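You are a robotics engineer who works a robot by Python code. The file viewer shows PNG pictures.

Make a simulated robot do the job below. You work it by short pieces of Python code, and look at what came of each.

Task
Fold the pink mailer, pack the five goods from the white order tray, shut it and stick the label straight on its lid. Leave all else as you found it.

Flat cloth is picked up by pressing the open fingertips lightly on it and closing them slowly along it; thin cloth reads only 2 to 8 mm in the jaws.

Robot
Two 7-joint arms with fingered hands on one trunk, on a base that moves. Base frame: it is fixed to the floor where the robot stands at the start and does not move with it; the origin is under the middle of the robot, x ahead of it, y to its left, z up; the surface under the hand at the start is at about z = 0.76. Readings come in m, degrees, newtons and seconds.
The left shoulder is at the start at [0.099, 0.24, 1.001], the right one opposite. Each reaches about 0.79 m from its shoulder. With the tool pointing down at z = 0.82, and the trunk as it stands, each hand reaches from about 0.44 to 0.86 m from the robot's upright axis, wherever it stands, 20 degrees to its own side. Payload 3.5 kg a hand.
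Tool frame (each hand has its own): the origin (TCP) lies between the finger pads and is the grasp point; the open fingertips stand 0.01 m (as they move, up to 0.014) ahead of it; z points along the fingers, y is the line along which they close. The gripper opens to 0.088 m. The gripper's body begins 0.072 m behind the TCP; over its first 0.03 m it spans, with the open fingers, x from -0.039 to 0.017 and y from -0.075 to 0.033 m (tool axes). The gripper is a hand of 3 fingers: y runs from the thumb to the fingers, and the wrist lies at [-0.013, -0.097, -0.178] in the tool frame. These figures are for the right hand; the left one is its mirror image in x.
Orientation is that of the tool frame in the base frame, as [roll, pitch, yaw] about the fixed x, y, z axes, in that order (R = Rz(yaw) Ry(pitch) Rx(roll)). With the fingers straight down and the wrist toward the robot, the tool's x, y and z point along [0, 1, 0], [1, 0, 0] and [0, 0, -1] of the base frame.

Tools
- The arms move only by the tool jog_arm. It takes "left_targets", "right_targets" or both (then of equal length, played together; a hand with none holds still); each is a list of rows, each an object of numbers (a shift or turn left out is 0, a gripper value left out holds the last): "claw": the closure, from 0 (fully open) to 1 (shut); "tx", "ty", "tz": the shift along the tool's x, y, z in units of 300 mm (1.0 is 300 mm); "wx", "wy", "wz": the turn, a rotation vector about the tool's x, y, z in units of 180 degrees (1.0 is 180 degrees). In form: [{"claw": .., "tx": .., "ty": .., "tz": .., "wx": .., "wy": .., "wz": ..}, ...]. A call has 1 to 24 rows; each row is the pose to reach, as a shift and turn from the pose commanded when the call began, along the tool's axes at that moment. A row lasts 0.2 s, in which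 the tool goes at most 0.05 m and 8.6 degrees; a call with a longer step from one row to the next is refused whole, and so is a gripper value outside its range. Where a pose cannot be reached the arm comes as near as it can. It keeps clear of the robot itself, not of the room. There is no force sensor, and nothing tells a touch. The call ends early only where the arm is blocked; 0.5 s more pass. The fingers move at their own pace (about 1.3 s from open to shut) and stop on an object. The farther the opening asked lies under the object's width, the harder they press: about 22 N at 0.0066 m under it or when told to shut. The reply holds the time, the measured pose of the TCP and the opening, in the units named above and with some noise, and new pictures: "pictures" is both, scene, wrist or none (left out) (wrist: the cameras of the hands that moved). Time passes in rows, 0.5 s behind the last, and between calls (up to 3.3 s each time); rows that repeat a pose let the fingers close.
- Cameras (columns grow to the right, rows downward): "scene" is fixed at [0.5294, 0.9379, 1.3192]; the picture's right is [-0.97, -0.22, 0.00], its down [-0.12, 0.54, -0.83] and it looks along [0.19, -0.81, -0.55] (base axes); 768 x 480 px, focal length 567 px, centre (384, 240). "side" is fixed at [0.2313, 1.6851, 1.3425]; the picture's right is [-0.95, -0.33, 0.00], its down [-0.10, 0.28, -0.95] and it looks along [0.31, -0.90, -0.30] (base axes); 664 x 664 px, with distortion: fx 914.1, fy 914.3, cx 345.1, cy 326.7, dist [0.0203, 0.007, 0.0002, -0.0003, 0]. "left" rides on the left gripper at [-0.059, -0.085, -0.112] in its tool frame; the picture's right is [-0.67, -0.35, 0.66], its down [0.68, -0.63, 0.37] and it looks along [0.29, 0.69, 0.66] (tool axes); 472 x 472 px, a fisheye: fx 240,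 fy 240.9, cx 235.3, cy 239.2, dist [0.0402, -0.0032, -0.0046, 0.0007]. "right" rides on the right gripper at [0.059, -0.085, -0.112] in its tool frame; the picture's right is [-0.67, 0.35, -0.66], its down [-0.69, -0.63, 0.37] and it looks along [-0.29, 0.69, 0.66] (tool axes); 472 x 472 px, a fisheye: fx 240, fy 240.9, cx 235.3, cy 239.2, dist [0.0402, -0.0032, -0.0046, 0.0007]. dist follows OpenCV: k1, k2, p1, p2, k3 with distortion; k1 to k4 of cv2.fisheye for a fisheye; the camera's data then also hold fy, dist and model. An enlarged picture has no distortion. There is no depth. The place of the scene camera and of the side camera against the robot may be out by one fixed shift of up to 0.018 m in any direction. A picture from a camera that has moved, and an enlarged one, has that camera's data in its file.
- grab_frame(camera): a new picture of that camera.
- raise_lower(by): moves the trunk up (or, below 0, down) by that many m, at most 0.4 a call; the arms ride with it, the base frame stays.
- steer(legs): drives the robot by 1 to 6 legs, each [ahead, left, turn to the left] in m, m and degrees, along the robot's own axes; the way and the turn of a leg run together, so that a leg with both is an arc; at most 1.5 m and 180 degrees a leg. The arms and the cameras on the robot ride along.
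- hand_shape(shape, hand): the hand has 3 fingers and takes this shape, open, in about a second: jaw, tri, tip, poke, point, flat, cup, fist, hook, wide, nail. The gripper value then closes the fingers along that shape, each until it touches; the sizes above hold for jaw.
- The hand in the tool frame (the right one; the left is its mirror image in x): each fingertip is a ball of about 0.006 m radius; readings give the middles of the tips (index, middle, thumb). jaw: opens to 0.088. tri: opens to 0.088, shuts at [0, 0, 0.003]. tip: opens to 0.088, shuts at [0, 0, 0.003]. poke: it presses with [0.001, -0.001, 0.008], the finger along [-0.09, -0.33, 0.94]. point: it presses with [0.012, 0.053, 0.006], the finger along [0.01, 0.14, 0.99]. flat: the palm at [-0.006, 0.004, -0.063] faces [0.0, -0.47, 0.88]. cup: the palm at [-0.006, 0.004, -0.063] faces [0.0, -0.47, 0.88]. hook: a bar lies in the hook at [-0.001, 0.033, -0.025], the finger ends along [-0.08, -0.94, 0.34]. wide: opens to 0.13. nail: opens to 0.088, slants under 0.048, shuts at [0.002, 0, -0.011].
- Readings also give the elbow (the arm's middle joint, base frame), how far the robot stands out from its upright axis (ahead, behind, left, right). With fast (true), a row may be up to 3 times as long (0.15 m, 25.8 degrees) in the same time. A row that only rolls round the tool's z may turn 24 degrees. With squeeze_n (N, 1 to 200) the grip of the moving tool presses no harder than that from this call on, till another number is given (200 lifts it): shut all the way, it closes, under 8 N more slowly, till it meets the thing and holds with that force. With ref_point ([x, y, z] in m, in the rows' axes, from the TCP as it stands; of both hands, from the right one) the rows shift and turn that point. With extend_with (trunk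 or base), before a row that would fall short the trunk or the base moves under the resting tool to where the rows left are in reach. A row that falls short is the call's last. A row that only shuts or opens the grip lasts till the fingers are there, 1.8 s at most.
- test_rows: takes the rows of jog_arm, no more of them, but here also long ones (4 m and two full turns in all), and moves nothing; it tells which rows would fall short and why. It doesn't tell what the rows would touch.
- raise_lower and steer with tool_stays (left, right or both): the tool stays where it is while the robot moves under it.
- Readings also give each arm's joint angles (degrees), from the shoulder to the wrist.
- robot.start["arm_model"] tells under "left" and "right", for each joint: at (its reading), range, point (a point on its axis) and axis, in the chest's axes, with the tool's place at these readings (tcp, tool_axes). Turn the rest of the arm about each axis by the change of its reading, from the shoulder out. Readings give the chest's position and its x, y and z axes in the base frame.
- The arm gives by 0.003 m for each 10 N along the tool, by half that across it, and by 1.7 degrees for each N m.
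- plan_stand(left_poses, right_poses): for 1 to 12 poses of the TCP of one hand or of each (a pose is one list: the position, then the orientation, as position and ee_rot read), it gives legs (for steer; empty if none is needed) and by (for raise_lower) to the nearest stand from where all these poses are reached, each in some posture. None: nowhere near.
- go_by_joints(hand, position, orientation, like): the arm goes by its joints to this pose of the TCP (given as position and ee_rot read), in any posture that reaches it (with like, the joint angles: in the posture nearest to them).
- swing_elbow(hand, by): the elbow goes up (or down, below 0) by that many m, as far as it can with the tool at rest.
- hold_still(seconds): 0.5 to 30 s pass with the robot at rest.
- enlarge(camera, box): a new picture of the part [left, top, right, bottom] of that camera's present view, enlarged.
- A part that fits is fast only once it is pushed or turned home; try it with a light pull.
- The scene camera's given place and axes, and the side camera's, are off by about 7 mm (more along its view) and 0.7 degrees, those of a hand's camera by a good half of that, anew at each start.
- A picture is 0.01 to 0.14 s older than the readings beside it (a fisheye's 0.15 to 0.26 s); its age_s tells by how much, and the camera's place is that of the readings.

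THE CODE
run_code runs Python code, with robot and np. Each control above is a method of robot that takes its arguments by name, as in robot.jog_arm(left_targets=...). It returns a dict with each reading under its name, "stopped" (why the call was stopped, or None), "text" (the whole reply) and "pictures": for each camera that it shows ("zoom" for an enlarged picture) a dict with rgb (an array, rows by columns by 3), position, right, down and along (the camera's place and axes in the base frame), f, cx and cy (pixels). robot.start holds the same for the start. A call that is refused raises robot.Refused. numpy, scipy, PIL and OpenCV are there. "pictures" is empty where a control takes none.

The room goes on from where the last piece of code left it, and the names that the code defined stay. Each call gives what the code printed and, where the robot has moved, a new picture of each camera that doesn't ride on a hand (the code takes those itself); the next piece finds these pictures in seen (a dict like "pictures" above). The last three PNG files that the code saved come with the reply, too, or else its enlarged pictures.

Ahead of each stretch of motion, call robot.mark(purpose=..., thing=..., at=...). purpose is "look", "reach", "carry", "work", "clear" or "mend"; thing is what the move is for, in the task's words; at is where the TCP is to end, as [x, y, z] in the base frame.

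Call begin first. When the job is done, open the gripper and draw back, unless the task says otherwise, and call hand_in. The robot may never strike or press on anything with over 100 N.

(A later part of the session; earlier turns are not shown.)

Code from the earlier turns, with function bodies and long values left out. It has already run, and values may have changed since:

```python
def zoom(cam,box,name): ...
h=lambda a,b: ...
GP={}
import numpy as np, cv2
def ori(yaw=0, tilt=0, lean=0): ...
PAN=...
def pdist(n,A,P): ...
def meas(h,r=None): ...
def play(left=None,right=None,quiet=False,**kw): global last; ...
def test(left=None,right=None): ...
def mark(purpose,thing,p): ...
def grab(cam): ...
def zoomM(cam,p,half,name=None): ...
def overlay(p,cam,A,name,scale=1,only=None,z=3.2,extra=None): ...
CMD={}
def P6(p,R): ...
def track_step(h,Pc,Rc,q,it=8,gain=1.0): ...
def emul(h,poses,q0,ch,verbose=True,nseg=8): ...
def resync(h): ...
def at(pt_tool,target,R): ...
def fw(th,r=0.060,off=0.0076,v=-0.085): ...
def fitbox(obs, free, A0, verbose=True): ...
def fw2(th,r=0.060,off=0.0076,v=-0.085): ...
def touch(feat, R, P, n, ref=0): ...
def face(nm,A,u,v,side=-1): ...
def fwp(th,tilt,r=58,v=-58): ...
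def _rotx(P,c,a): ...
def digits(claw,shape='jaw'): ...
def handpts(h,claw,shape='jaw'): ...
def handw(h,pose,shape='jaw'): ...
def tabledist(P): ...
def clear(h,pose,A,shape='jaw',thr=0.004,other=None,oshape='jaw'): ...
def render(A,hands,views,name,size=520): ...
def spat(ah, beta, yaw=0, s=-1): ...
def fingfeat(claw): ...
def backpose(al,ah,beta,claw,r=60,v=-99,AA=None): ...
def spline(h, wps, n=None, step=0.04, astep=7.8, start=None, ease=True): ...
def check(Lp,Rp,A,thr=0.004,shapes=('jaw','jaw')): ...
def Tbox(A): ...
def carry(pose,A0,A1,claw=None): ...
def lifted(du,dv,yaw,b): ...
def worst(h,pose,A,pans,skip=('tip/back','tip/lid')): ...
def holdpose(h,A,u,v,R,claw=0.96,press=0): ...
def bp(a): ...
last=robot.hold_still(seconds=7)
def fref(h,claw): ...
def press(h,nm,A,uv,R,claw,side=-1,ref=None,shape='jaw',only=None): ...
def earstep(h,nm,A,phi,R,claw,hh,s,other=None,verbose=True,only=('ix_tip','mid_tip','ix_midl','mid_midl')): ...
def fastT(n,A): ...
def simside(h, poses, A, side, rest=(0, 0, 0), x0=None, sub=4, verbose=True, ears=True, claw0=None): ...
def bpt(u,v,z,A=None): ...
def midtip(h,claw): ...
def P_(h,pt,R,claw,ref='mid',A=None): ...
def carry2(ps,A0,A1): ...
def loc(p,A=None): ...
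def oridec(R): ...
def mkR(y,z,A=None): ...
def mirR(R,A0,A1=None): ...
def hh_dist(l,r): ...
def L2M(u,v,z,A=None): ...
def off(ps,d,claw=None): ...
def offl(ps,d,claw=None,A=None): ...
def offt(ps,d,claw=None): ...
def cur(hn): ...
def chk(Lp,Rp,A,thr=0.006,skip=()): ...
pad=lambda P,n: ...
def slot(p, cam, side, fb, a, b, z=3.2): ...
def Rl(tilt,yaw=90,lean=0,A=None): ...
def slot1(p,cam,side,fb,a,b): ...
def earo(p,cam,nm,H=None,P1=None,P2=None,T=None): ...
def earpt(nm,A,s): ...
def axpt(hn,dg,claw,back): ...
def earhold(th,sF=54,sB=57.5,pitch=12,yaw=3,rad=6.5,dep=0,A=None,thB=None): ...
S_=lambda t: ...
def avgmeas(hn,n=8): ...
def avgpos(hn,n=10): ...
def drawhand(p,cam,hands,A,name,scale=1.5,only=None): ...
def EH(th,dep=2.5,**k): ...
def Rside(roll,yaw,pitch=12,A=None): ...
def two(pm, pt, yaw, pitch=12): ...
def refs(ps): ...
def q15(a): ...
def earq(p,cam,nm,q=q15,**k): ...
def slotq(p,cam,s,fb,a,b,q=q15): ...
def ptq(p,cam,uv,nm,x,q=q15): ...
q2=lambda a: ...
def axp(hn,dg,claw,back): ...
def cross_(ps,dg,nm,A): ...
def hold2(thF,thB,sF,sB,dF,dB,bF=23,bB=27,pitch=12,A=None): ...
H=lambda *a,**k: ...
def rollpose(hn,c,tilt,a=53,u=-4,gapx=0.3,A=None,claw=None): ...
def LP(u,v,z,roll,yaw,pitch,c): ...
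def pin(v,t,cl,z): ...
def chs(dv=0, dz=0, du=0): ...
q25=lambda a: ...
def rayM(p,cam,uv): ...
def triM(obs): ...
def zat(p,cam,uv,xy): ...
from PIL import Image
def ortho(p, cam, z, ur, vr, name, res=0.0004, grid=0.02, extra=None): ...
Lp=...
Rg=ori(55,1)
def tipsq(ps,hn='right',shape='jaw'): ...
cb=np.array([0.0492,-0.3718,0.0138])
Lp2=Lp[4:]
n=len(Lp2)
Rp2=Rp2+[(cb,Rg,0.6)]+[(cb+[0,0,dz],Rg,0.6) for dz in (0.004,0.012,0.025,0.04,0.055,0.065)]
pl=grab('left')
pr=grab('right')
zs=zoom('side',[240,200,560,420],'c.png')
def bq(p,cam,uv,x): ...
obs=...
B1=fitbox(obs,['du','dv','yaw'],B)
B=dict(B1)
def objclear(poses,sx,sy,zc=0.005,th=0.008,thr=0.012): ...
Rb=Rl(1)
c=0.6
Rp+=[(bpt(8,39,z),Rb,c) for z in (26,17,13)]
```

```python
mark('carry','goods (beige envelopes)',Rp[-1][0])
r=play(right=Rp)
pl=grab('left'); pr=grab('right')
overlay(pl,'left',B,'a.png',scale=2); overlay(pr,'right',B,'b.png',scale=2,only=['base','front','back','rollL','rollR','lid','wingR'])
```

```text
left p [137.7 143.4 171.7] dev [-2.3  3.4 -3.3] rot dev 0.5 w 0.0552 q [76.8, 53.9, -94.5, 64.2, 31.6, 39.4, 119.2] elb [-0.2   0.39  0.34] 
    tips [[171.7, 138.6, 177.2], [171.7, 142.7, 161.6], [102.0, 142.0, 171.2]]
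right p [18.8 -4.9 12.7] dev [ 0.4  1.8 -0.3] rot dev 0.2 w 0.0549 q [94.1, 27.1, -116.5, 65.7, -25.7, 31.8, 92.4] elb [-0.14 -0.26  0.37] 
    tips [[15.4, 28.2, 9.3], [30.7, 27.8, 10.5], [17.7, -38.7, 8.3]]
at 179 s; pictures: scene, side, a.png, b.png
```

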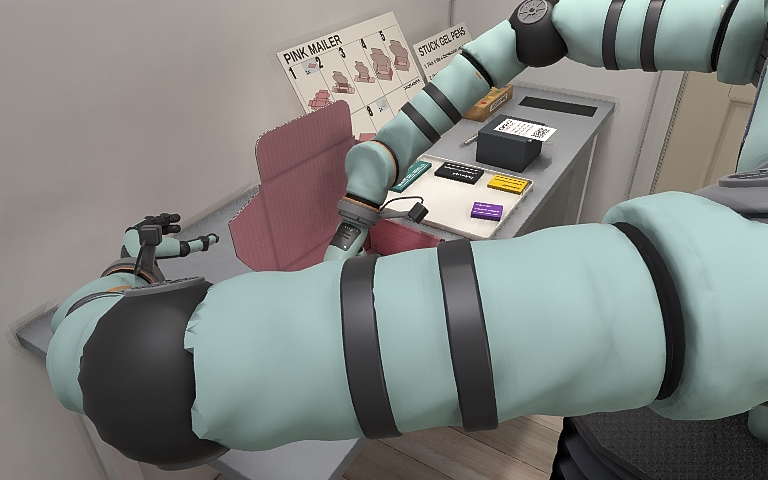

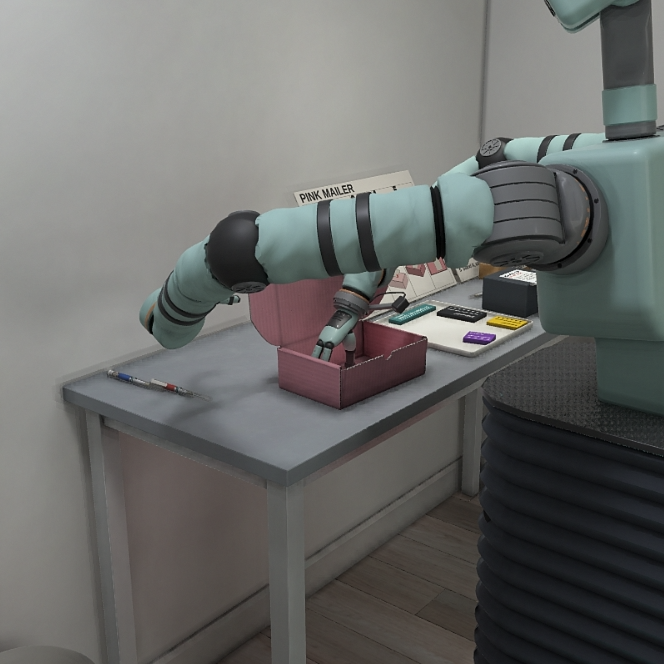

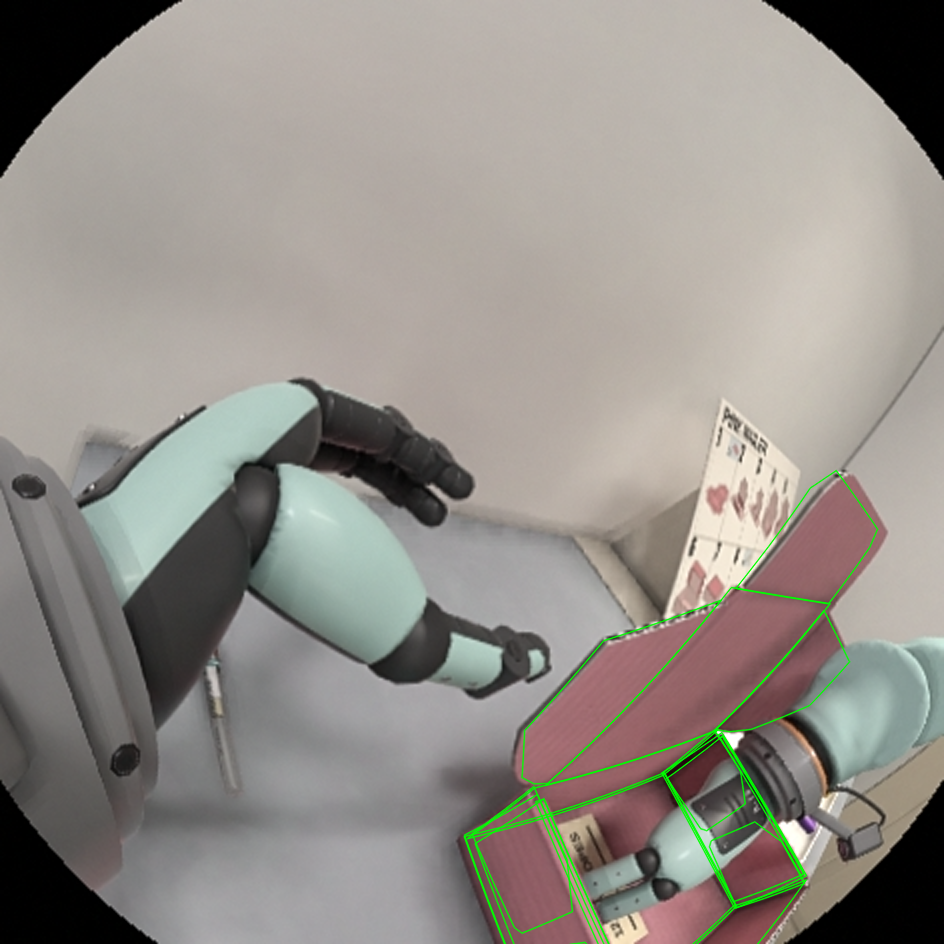

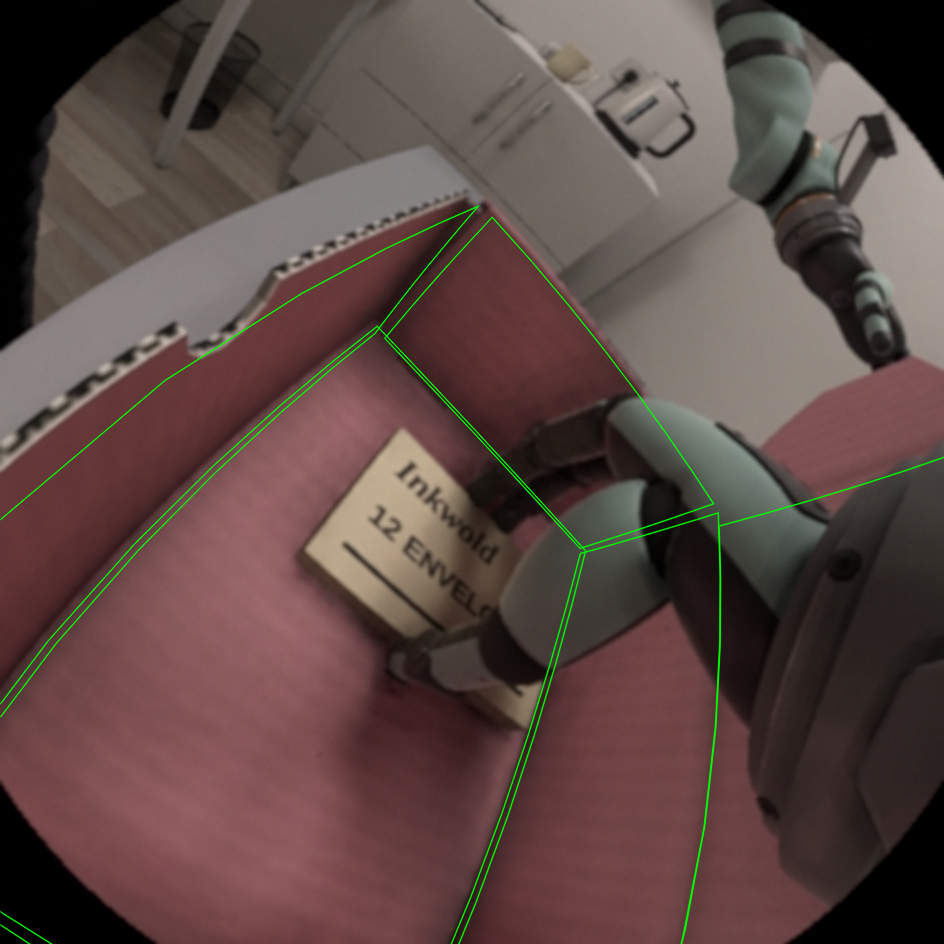

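```python
resync('right')
r0=cur('right')
yv=np.array([np.cos(np.radians(95.5)),np.sin(np.radians(95.5)),0]); cy=np.array([-0.038,-0.4845,0])
Ry=ori(95.5,1); cl=0.33
pd=cy+yv*(0.0357-0.014)
rel=[off(r0,(0,0,0.3),0.25),off(r0,(0,0,14),0.25)]
Rp=spline('right',[(bpt(6,36,75),Rb,0.25),(bpt(-3,0,98),Rb,0.27),(bpt(-18,-115,102),Rl(1,92),0.3),(np.array([-0.035,-0.36,0.078]),Ry,cl),(pd+[0,0.01,0.045],Ry,cl),(pd+[0,0,0.029],Ry,cl)],start=rel[-1],step=0.045)
Rp=rel+Rp
chk(None,Rp,B,thr=0.012)
test(right=Rp);
mark('clear','goods (beige envelopes)',bpt(-3,0,98))
r=play(right=Rp[:5],quiet=True) if False else None
mark('reach','goods (yellow stickers)',pd+[0,0,0.0195])
r=play(right=Rp)
pr=grab('right'); pl=grab('left')
Image.fromarray(pr['rgb']).resize((944,944)).save('a.png')
o=ortho(pr,'right',0.0133,(-0.11,0.16),(-0.56,-0.29),'b.png',res=0.0003,extra=list(GP.values())+tipsq(cur('right')))
zs=zoom('side',[400,270,560,380],'c.png')
```

```text
0 L [123 191 175]  | R [ 8 41 13] base:mid_tip 1 eBL:mid_prox 11 rollL:mid_prox 8 table:ix_tip 5 | 
1 L [123 191 175]  | R [ 8 41 27] eBL:mid_prox 11 spineL:mid_prox 11 rollL:mid_prox 8 | 
2 L [123 191 175]  | R [ 6 37 72]  | 
3 L [123 191 175]  | R [-2  4 97]  | 
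4 L [123 191 175]  | R [ -9 -38 100]  | 
5 L [123 191 175]  | R [-15 -83 102]  | 
6 L [123 191 175]  | R [ -19 -127  102]  | 
7 L [123 191 175]  | R [ -23 -171  100]  | 
8 L [123 191 175]  | R [ -26 -215   95]  | 
9 L [123 191 175]  | R [ -28 -259   88]  | 
10 L [123 191 175]  | R [ -30 -302   81]  | 
11 L [123 191 175]  | R [ -31 -346   72]  | 
12 L [123 191 175]  | R [ -32 -390   57]  | 
13 L [123 191 175]  | R [ -31 -419   29]  | 
every row is in reach
right fingertips at the last pose, as now bent (base frame): [[0.51, -0.065, 0.787], [0.525, -0.069, 0.788], [0.497, -0.131, 0.787]]
left p [139.3 141.6 171.5] dev [-0.7  1.6 -3.5] rot dev 0.3 w 0.0552 q [76.9, 53.9, -94.5, 64.3, 31.6, 39.3, 119.3] elb [-0.2   0.39  0.34] 
    tips [[173.2, 136.8, 177.0], [173.2, 141.0, 161.4], [103.5, 140.1, 171.0]]
right p [ -40.5 -465.4   28.4] dev [-0.5 -2.5 -0.6] rot dev 0.5 w 0.0605 q [77.3, 68.6, -118.1, 49.9, -35.1, 86.0, 23.9] elb [-0.24 -0.47  0.37] 
    tips [[-49.0, -429.8, 26.5], [-34.1, -428.3, 26.6], [-37.9, -501.3, 24.9]]
at 183 s; pictures: scene, side, a.png, b.png, c.png
```

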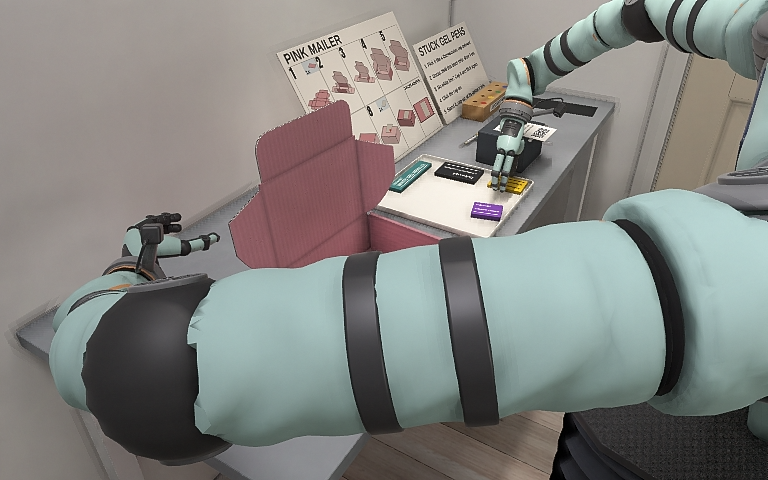

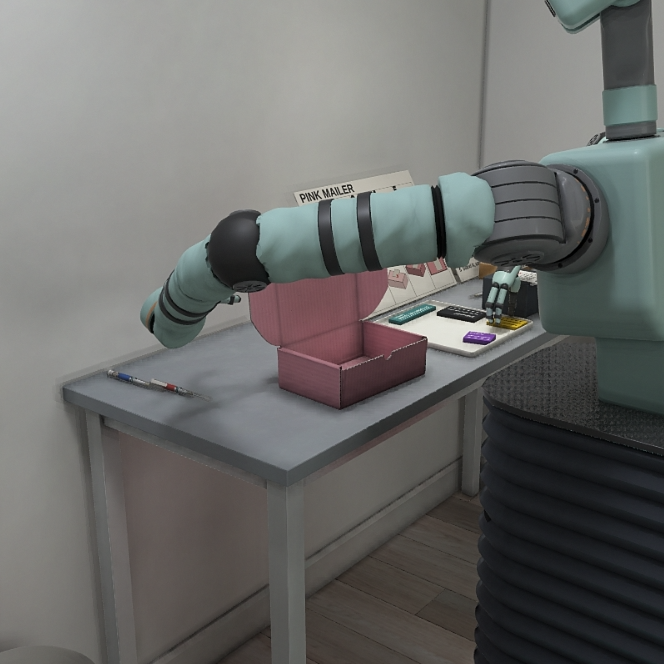

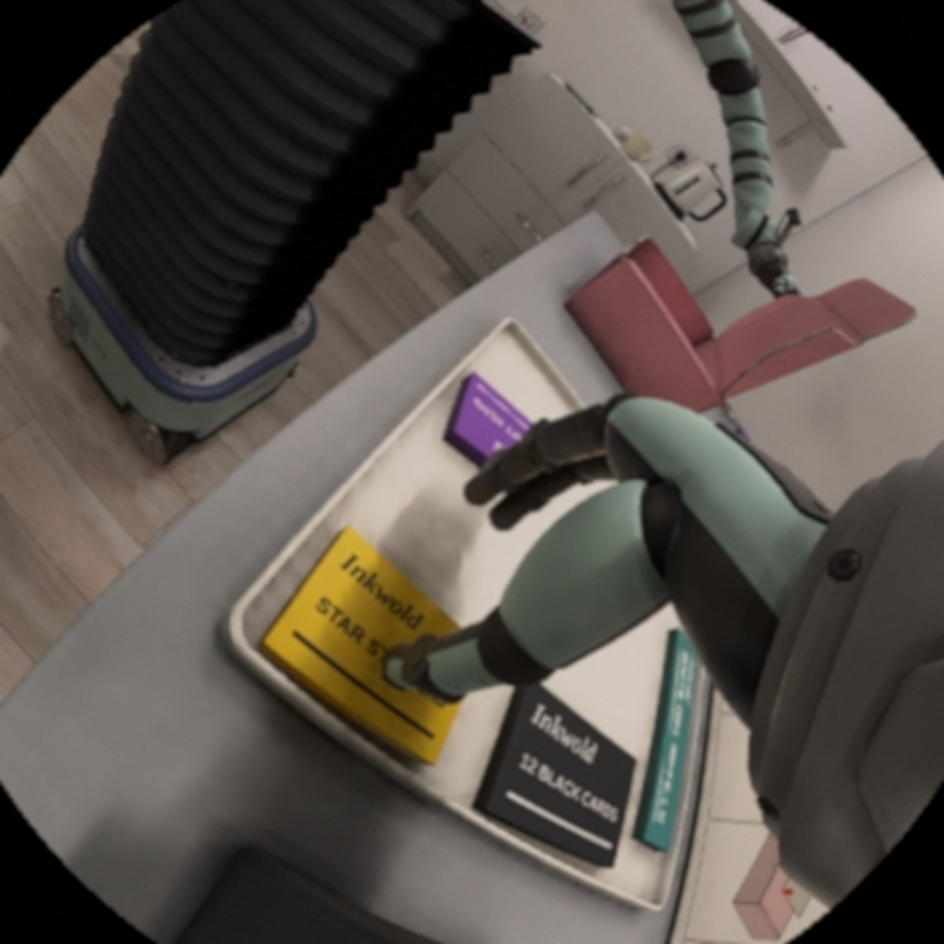

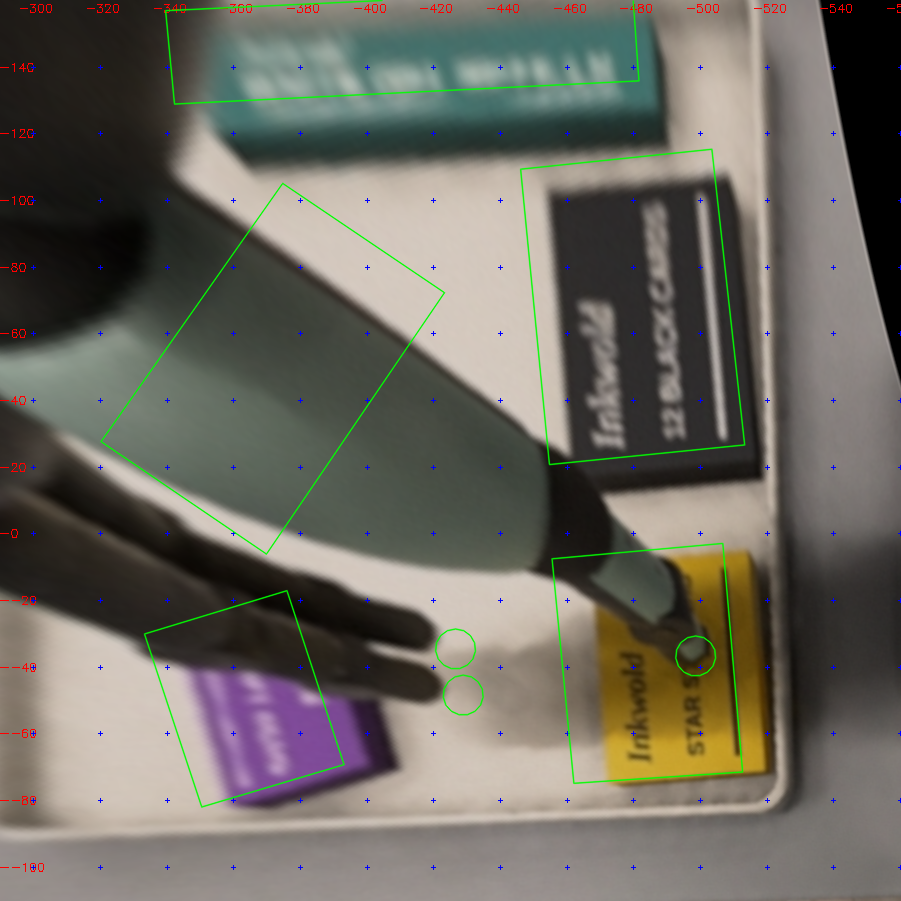

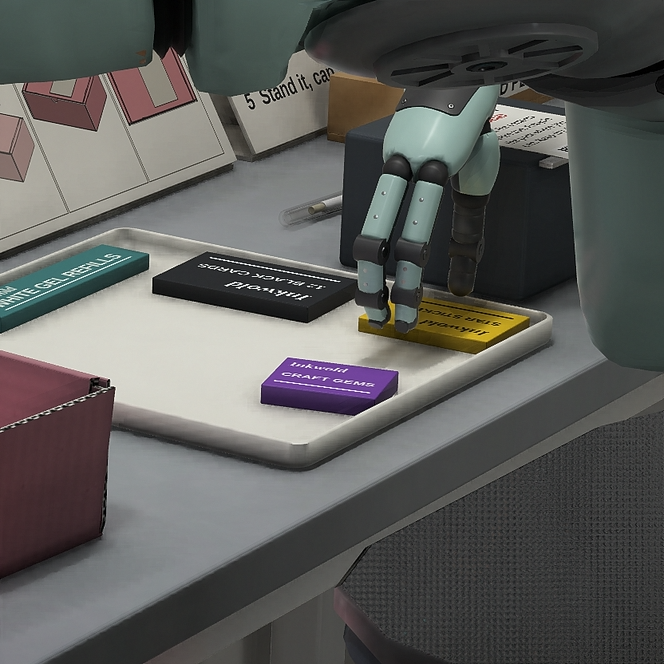

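```python
pr=grab('right'); print(pr.get('age_s'), meas('right')[0])
o=ortho(pr,'right',0.0133,(-0.11,0.16),(-0.56,-0.29),'b.png',res=0.0003,extra=list(GP.values())+tipsq(cur('right')))
```

```text
0.233 [-0.0405 -0.4654  0.0284]
at 183 s; pictures: b.png
```

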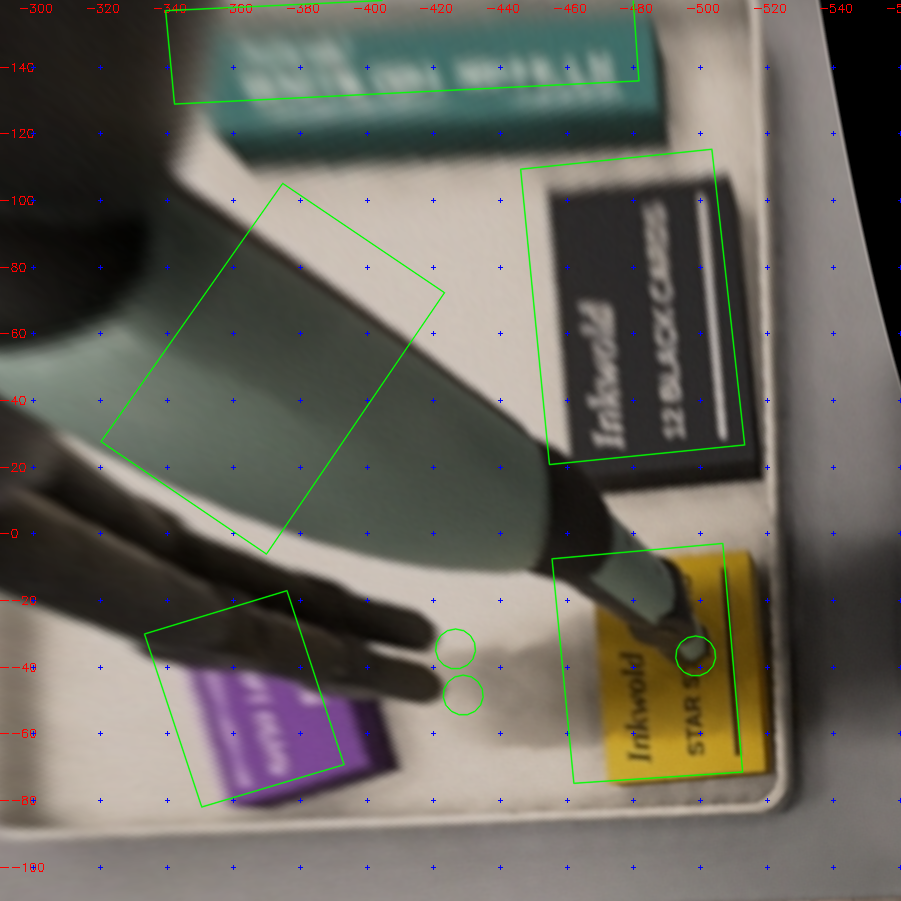

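```python
def rest(t=0.5):
    global LAST
    r=robot.hold_still(seconds=t); return r
r=rest(); pr=grab('right'); print(pr.get('age_s'), meas('right',r)[0], meas('right')[0])
o=ortho(pr,'right',0.0133,(-0.11,0.16),(-0.56,-0.29),'b.png',res=0.0003,extra=list(GP.values())+tipsq(cur('right')))
drawhand(zs,'side',[('right',(meas('right',r)[0],Ry,cl))],B,'a.png')
```

```text
0.242 [-0.0406 -0.4639  0.0273] [-0.0405 -0.4654  0.0284]
at 184 s; pictures: scene, side, b.png, a.png
```

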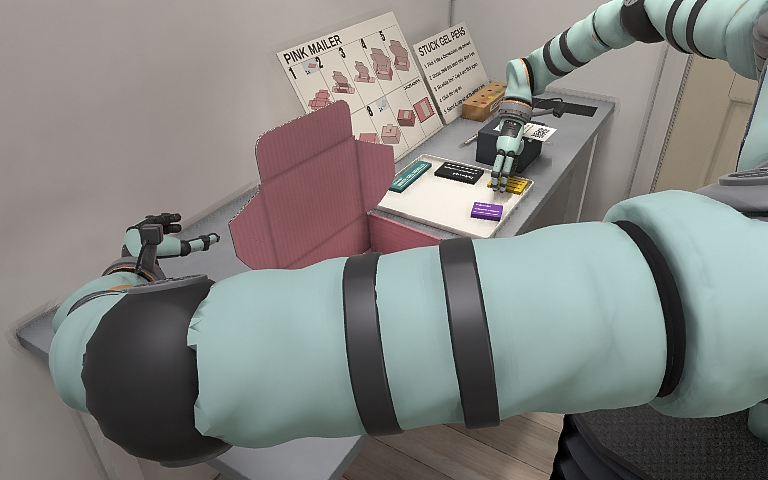

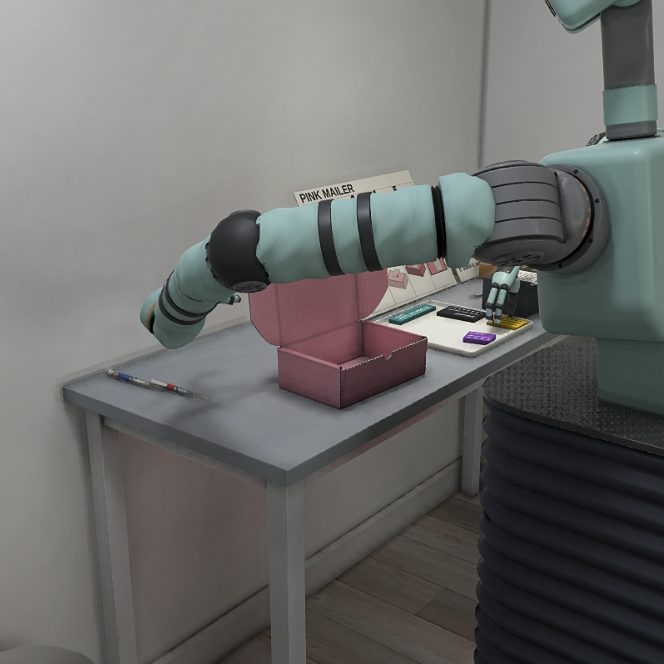

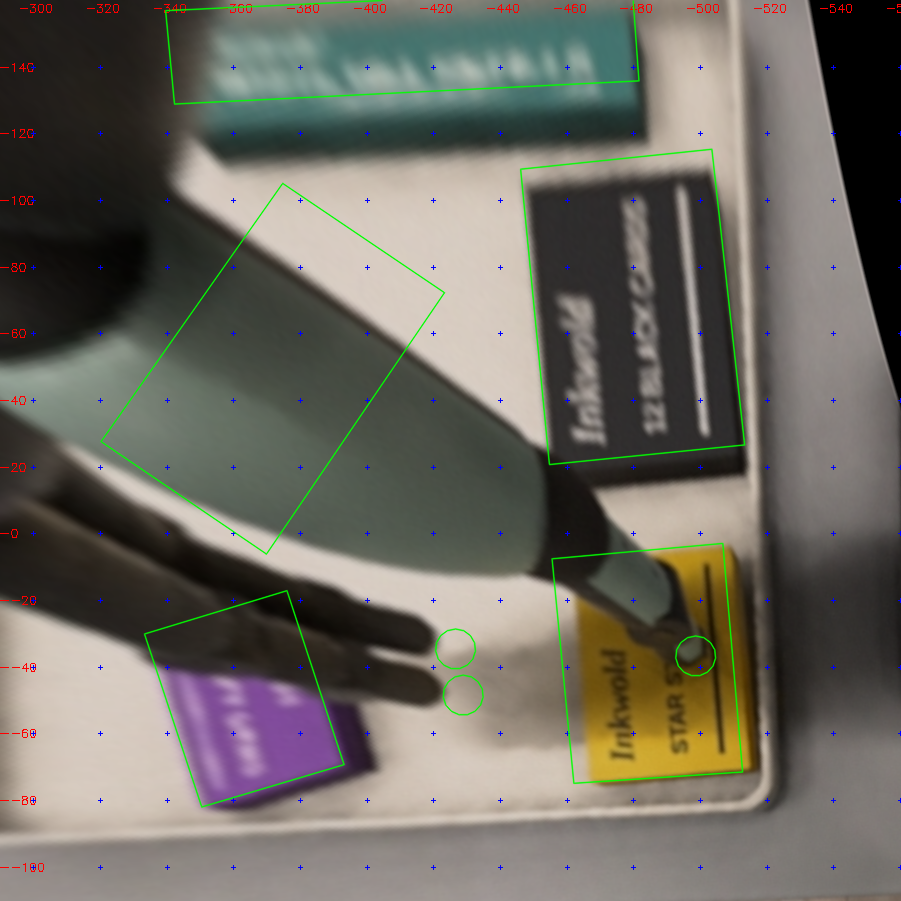

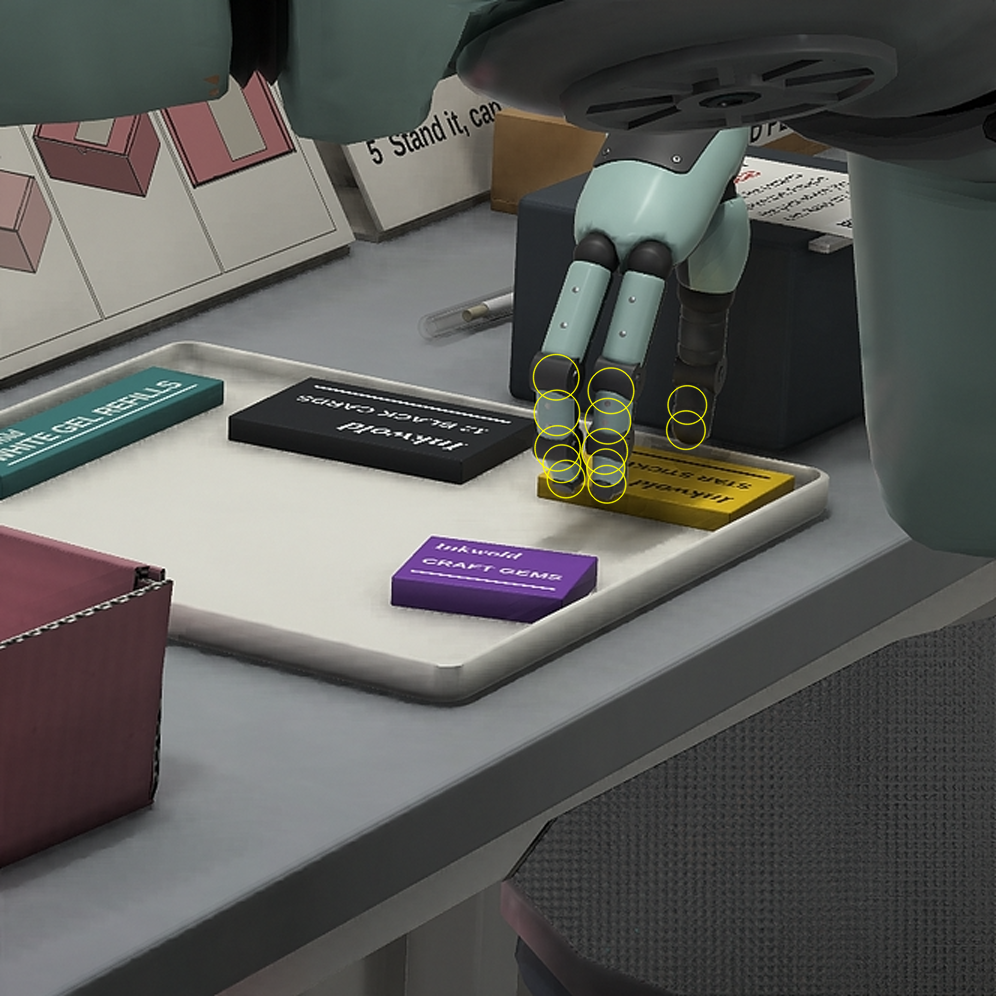

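```python
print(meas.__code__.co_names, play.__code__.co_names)
pm=meas('right',r)[0]; CMD['right']=(pm.copy(),CMD['right'][1])
p0=np.array([pm[0],pm[1],0.019])
Rp=[(p0+[0,0,0.003],Ry,cl),(p0,Ry,cl)]+[(p0+yv*d+[0.002*d/0.018,0,0],Ry,cl) for d in (0.003,0.009,0.015,0.018)]
mark('work','goods (yellow stickers): draw off the rim',Rp[-1][0])
r=play(right=Rp)
pr=grab('right')
o=ortho(pr,'right',0.0125,(-0.11,0.16),(-0.56,-0.29),'b.png',res=0.0003,extra=list(GP.values())+tipsq(cur('right')))
zs=zoom('side',[400,270,560,380],'c.png')
```

```text
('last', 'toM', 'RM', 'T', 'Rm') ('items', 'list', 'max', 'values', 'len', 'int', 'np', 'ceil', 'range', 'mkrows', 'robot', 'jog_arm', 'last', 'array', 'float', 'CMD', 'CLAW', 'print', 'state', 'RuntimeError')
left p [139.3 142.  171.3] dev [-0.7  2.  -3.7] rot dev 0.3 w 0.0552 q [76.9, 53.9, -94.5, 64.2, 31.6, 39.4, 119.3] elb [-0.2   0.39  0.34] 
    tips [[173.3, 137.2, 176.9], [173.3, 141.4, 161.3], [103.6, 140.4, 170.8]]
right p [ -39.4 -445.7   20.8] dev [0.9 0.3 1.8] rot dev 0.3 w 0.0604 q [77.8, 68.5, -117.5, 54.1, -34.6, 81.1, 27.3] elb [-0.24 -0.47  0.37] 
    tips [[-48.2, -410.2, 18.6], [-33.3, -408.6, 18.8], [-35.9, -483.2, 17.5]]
at 185 s; pictures: scene, side, b.png, c.png
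```

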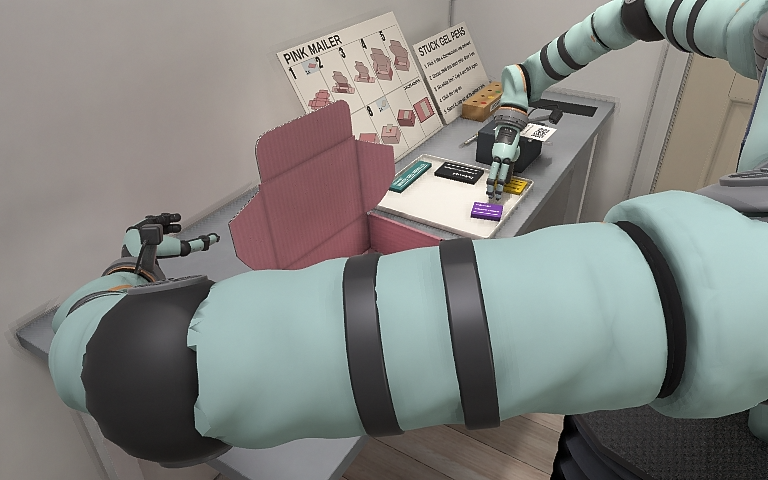

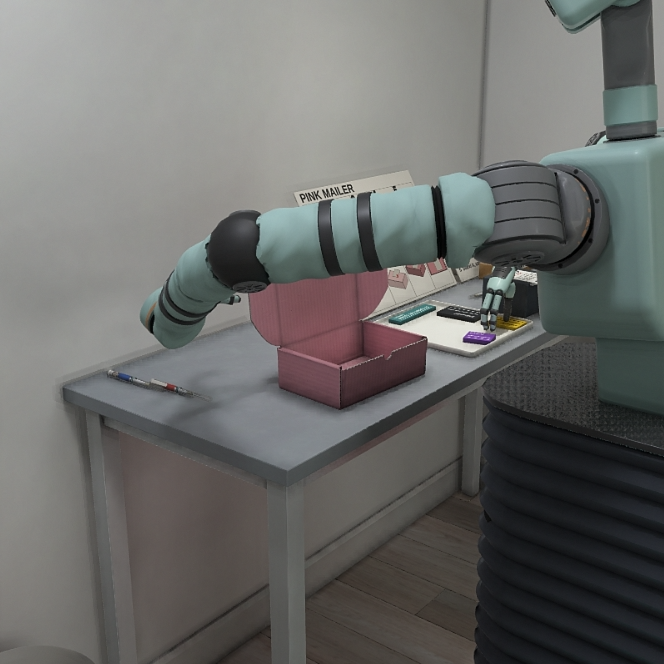

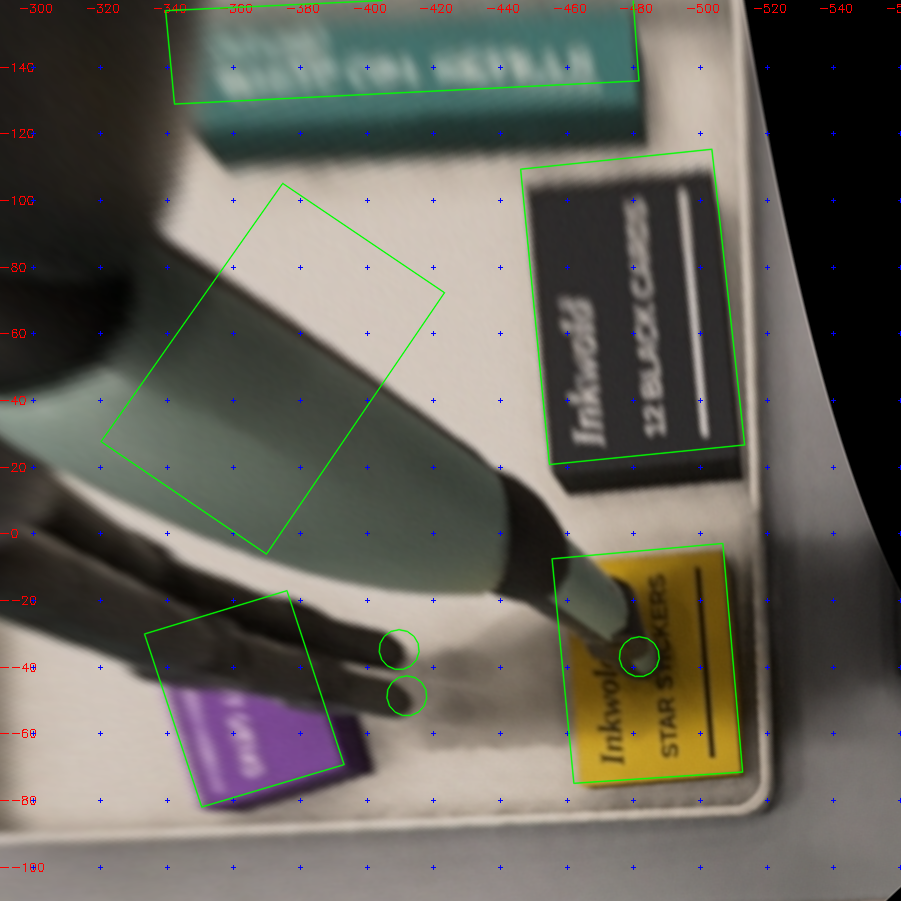

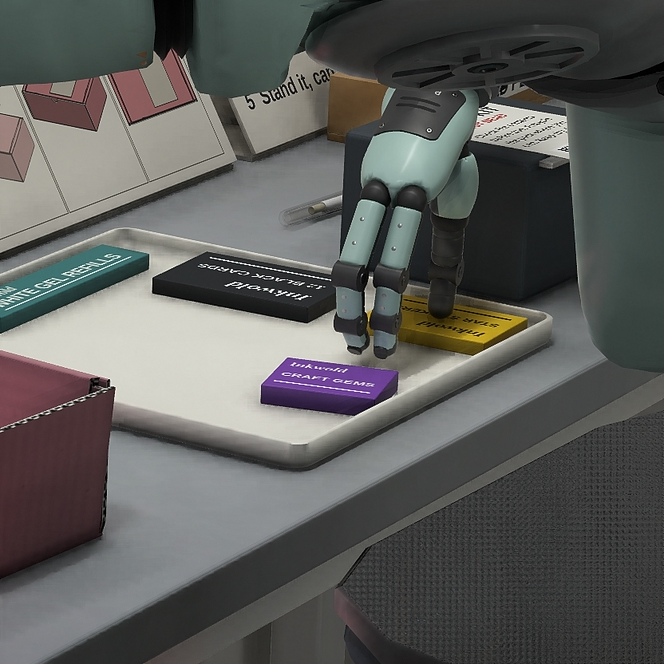

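```python
def rest(t=0.5):
    global last
    last=robot.hold_still(seconds=t); return last
r0=cur('right'); p0=r0[0]+[0,0,-0.0025]
Rp=[(p0,Ry,cl),(p0,Ry,cl)]+[(p0+yv*d+[0.002*d/0.018,0,0],Ry,cl) for d in (0.003,0.008,0.012,0.0135)]
mark('work','goods (yellow stickers): draw off the rim',Rp[-1][0])
r=play(right=Rp)
pr=grab('right')
o=ortho(pr,'right',0.0125,(-0.11,0.16),(-0.56,-0.29),'b.png',res=0.0003,extra=list(GP.values())+tipsq(cur('right')))
zs=zoom('side',[400,270,560,380],'c.png')
```

```text
left p [139.1 142.1 171.3] dev [-0.9  2.1 -3.7] rot dev 0.3 w 0.0552 q [76.9, 53.8, -94.5, 64.1, 31.6, 39.4, 119.3] elb [-0.2   0.4   0.34] 
    tips [[173.1, 137.4, 176.9], [173.1, 141.5, 161.3], [103.4, 140.5, 170.8]]
right p [ -41.  -432.8   20.5] dev [-0.9 -0.3  4. ] rot dev 0.5 w 0.0584 q [78.9, 69.0, -117.4, 57.6, -34.5, 77.8, 30.2] elb [-0.24 -0.47  0.37] 
    tips [[-49.9, -397.4, 18.3], [-34.9, -395.7, 18.4], [-37.2, -467.4, 17.2]]
at 187 s; pictures: scene, side, b.png, c.png
```

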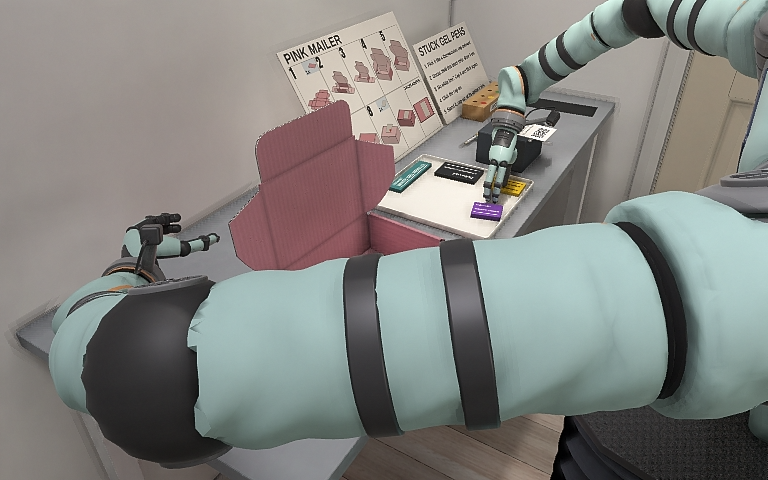

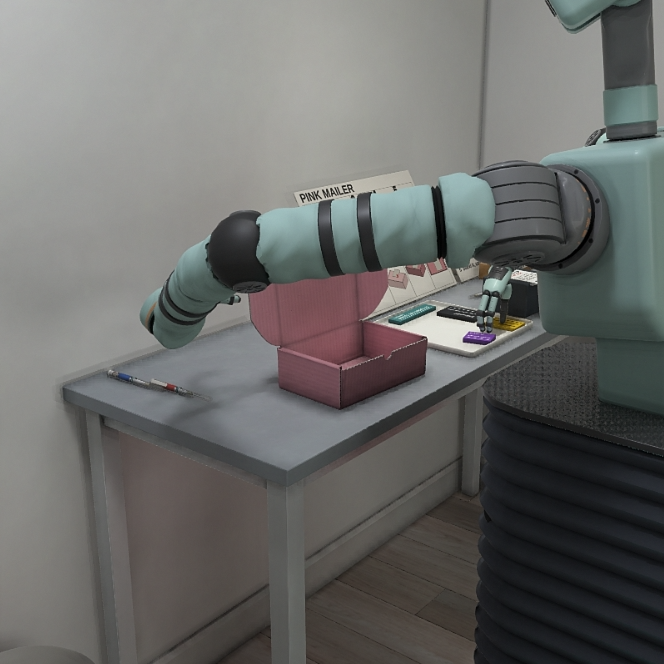

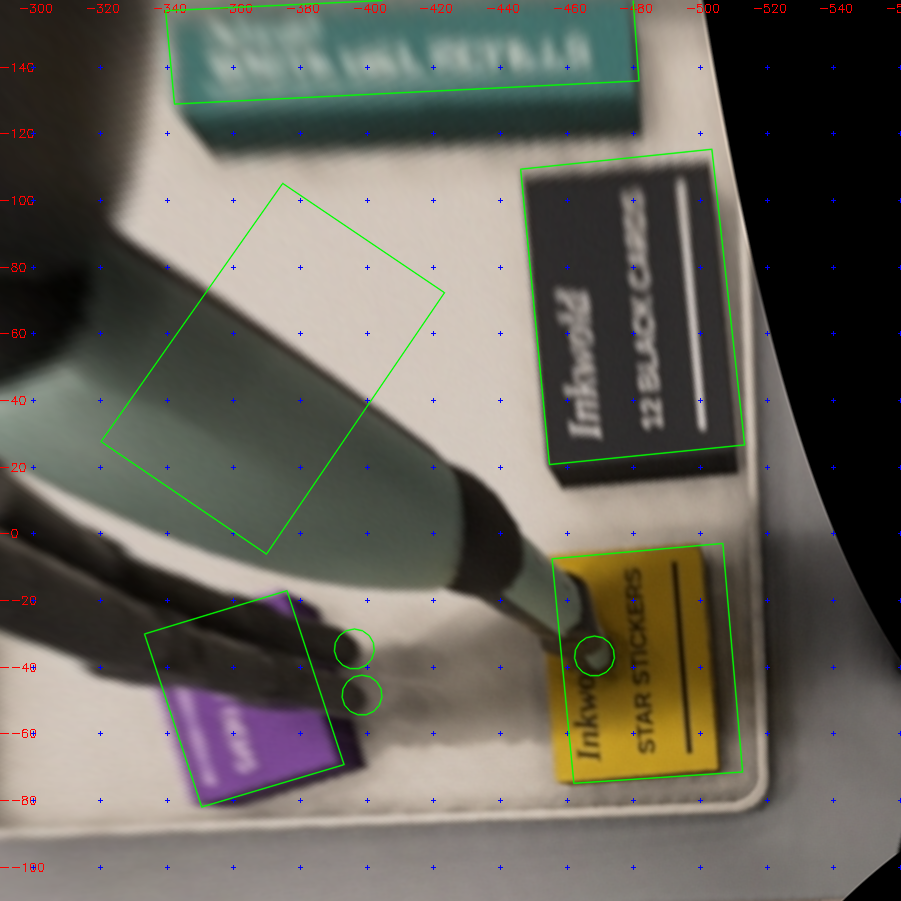

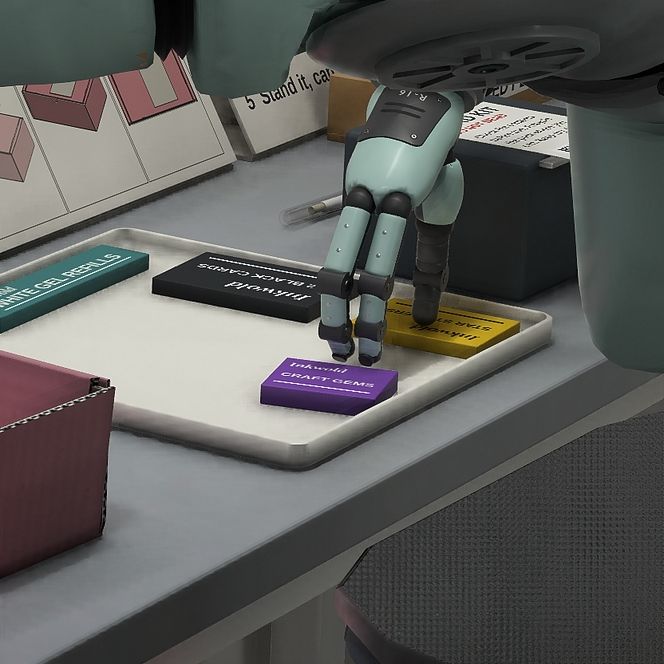

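```python
Ry0=ori(95.5,0); r0=cur('right')
def ty(vth,z): # TCP for a thumb at v
    return np.array([-0.0365,vth,z])+yv*0.0357
Rp=[(r0[0]+[0,-0.002,0.009],Ry,cl),(ty(-0.494,0.0265),Ry0,cl),(ty(-0.5085,0.0245),Ry0,cl),(ty(-0.5095,0.020),Ry0,cl),(ty(-0.509,0.0165),Ry0,cl),(ty(-0.506,0.014),Ry0,cl),(ty(-0.503,0.0125),Ry0,cl)]
mark('reach','goods (yellow stickers)',Rp[-1][0])
r=play(right=Rp)
pr=grab('right')
o=ortho(pr,'right',0.0115,(-0.11,0.16),(-0.56,-0.29),'b.png',res=0.0003,extra=list(GP.values())+tipsq(cur('right')))
zs=zoom('side',[440,280,550,360],'c.png')
```

```text
left p [139.5 141.8 171.3] dev [-0.5  1.8 -3.7] rot dev 0.4 w 0.0552 q [76.9, 53.9, -94.5, 64.3, 31.6, 39.3, 119.3] elb [-0.2   0.4   0.34] 
    tips [[173.5, 137.0, 176.8], [173.5, 141.2, 161.2], [103.8, 140.3, 170.8]]
right p [ -41.1 -468.1   14.3] dev [-1.2 -0.6  1.8] rot dev 0.1 w 0.0612 q [75.0, 66.9, -116.7, 47.6, -35.9, 85.4, 23.6] elb [-0.24 -0.47  0.36] 
    tips [[-50.0, -432.7, 11.7], [-35.0, -431.0, 11.8], [-37.5, -503.8, 11.7]]
at 189 s; pictures: scene, side, b.png, c.png
```

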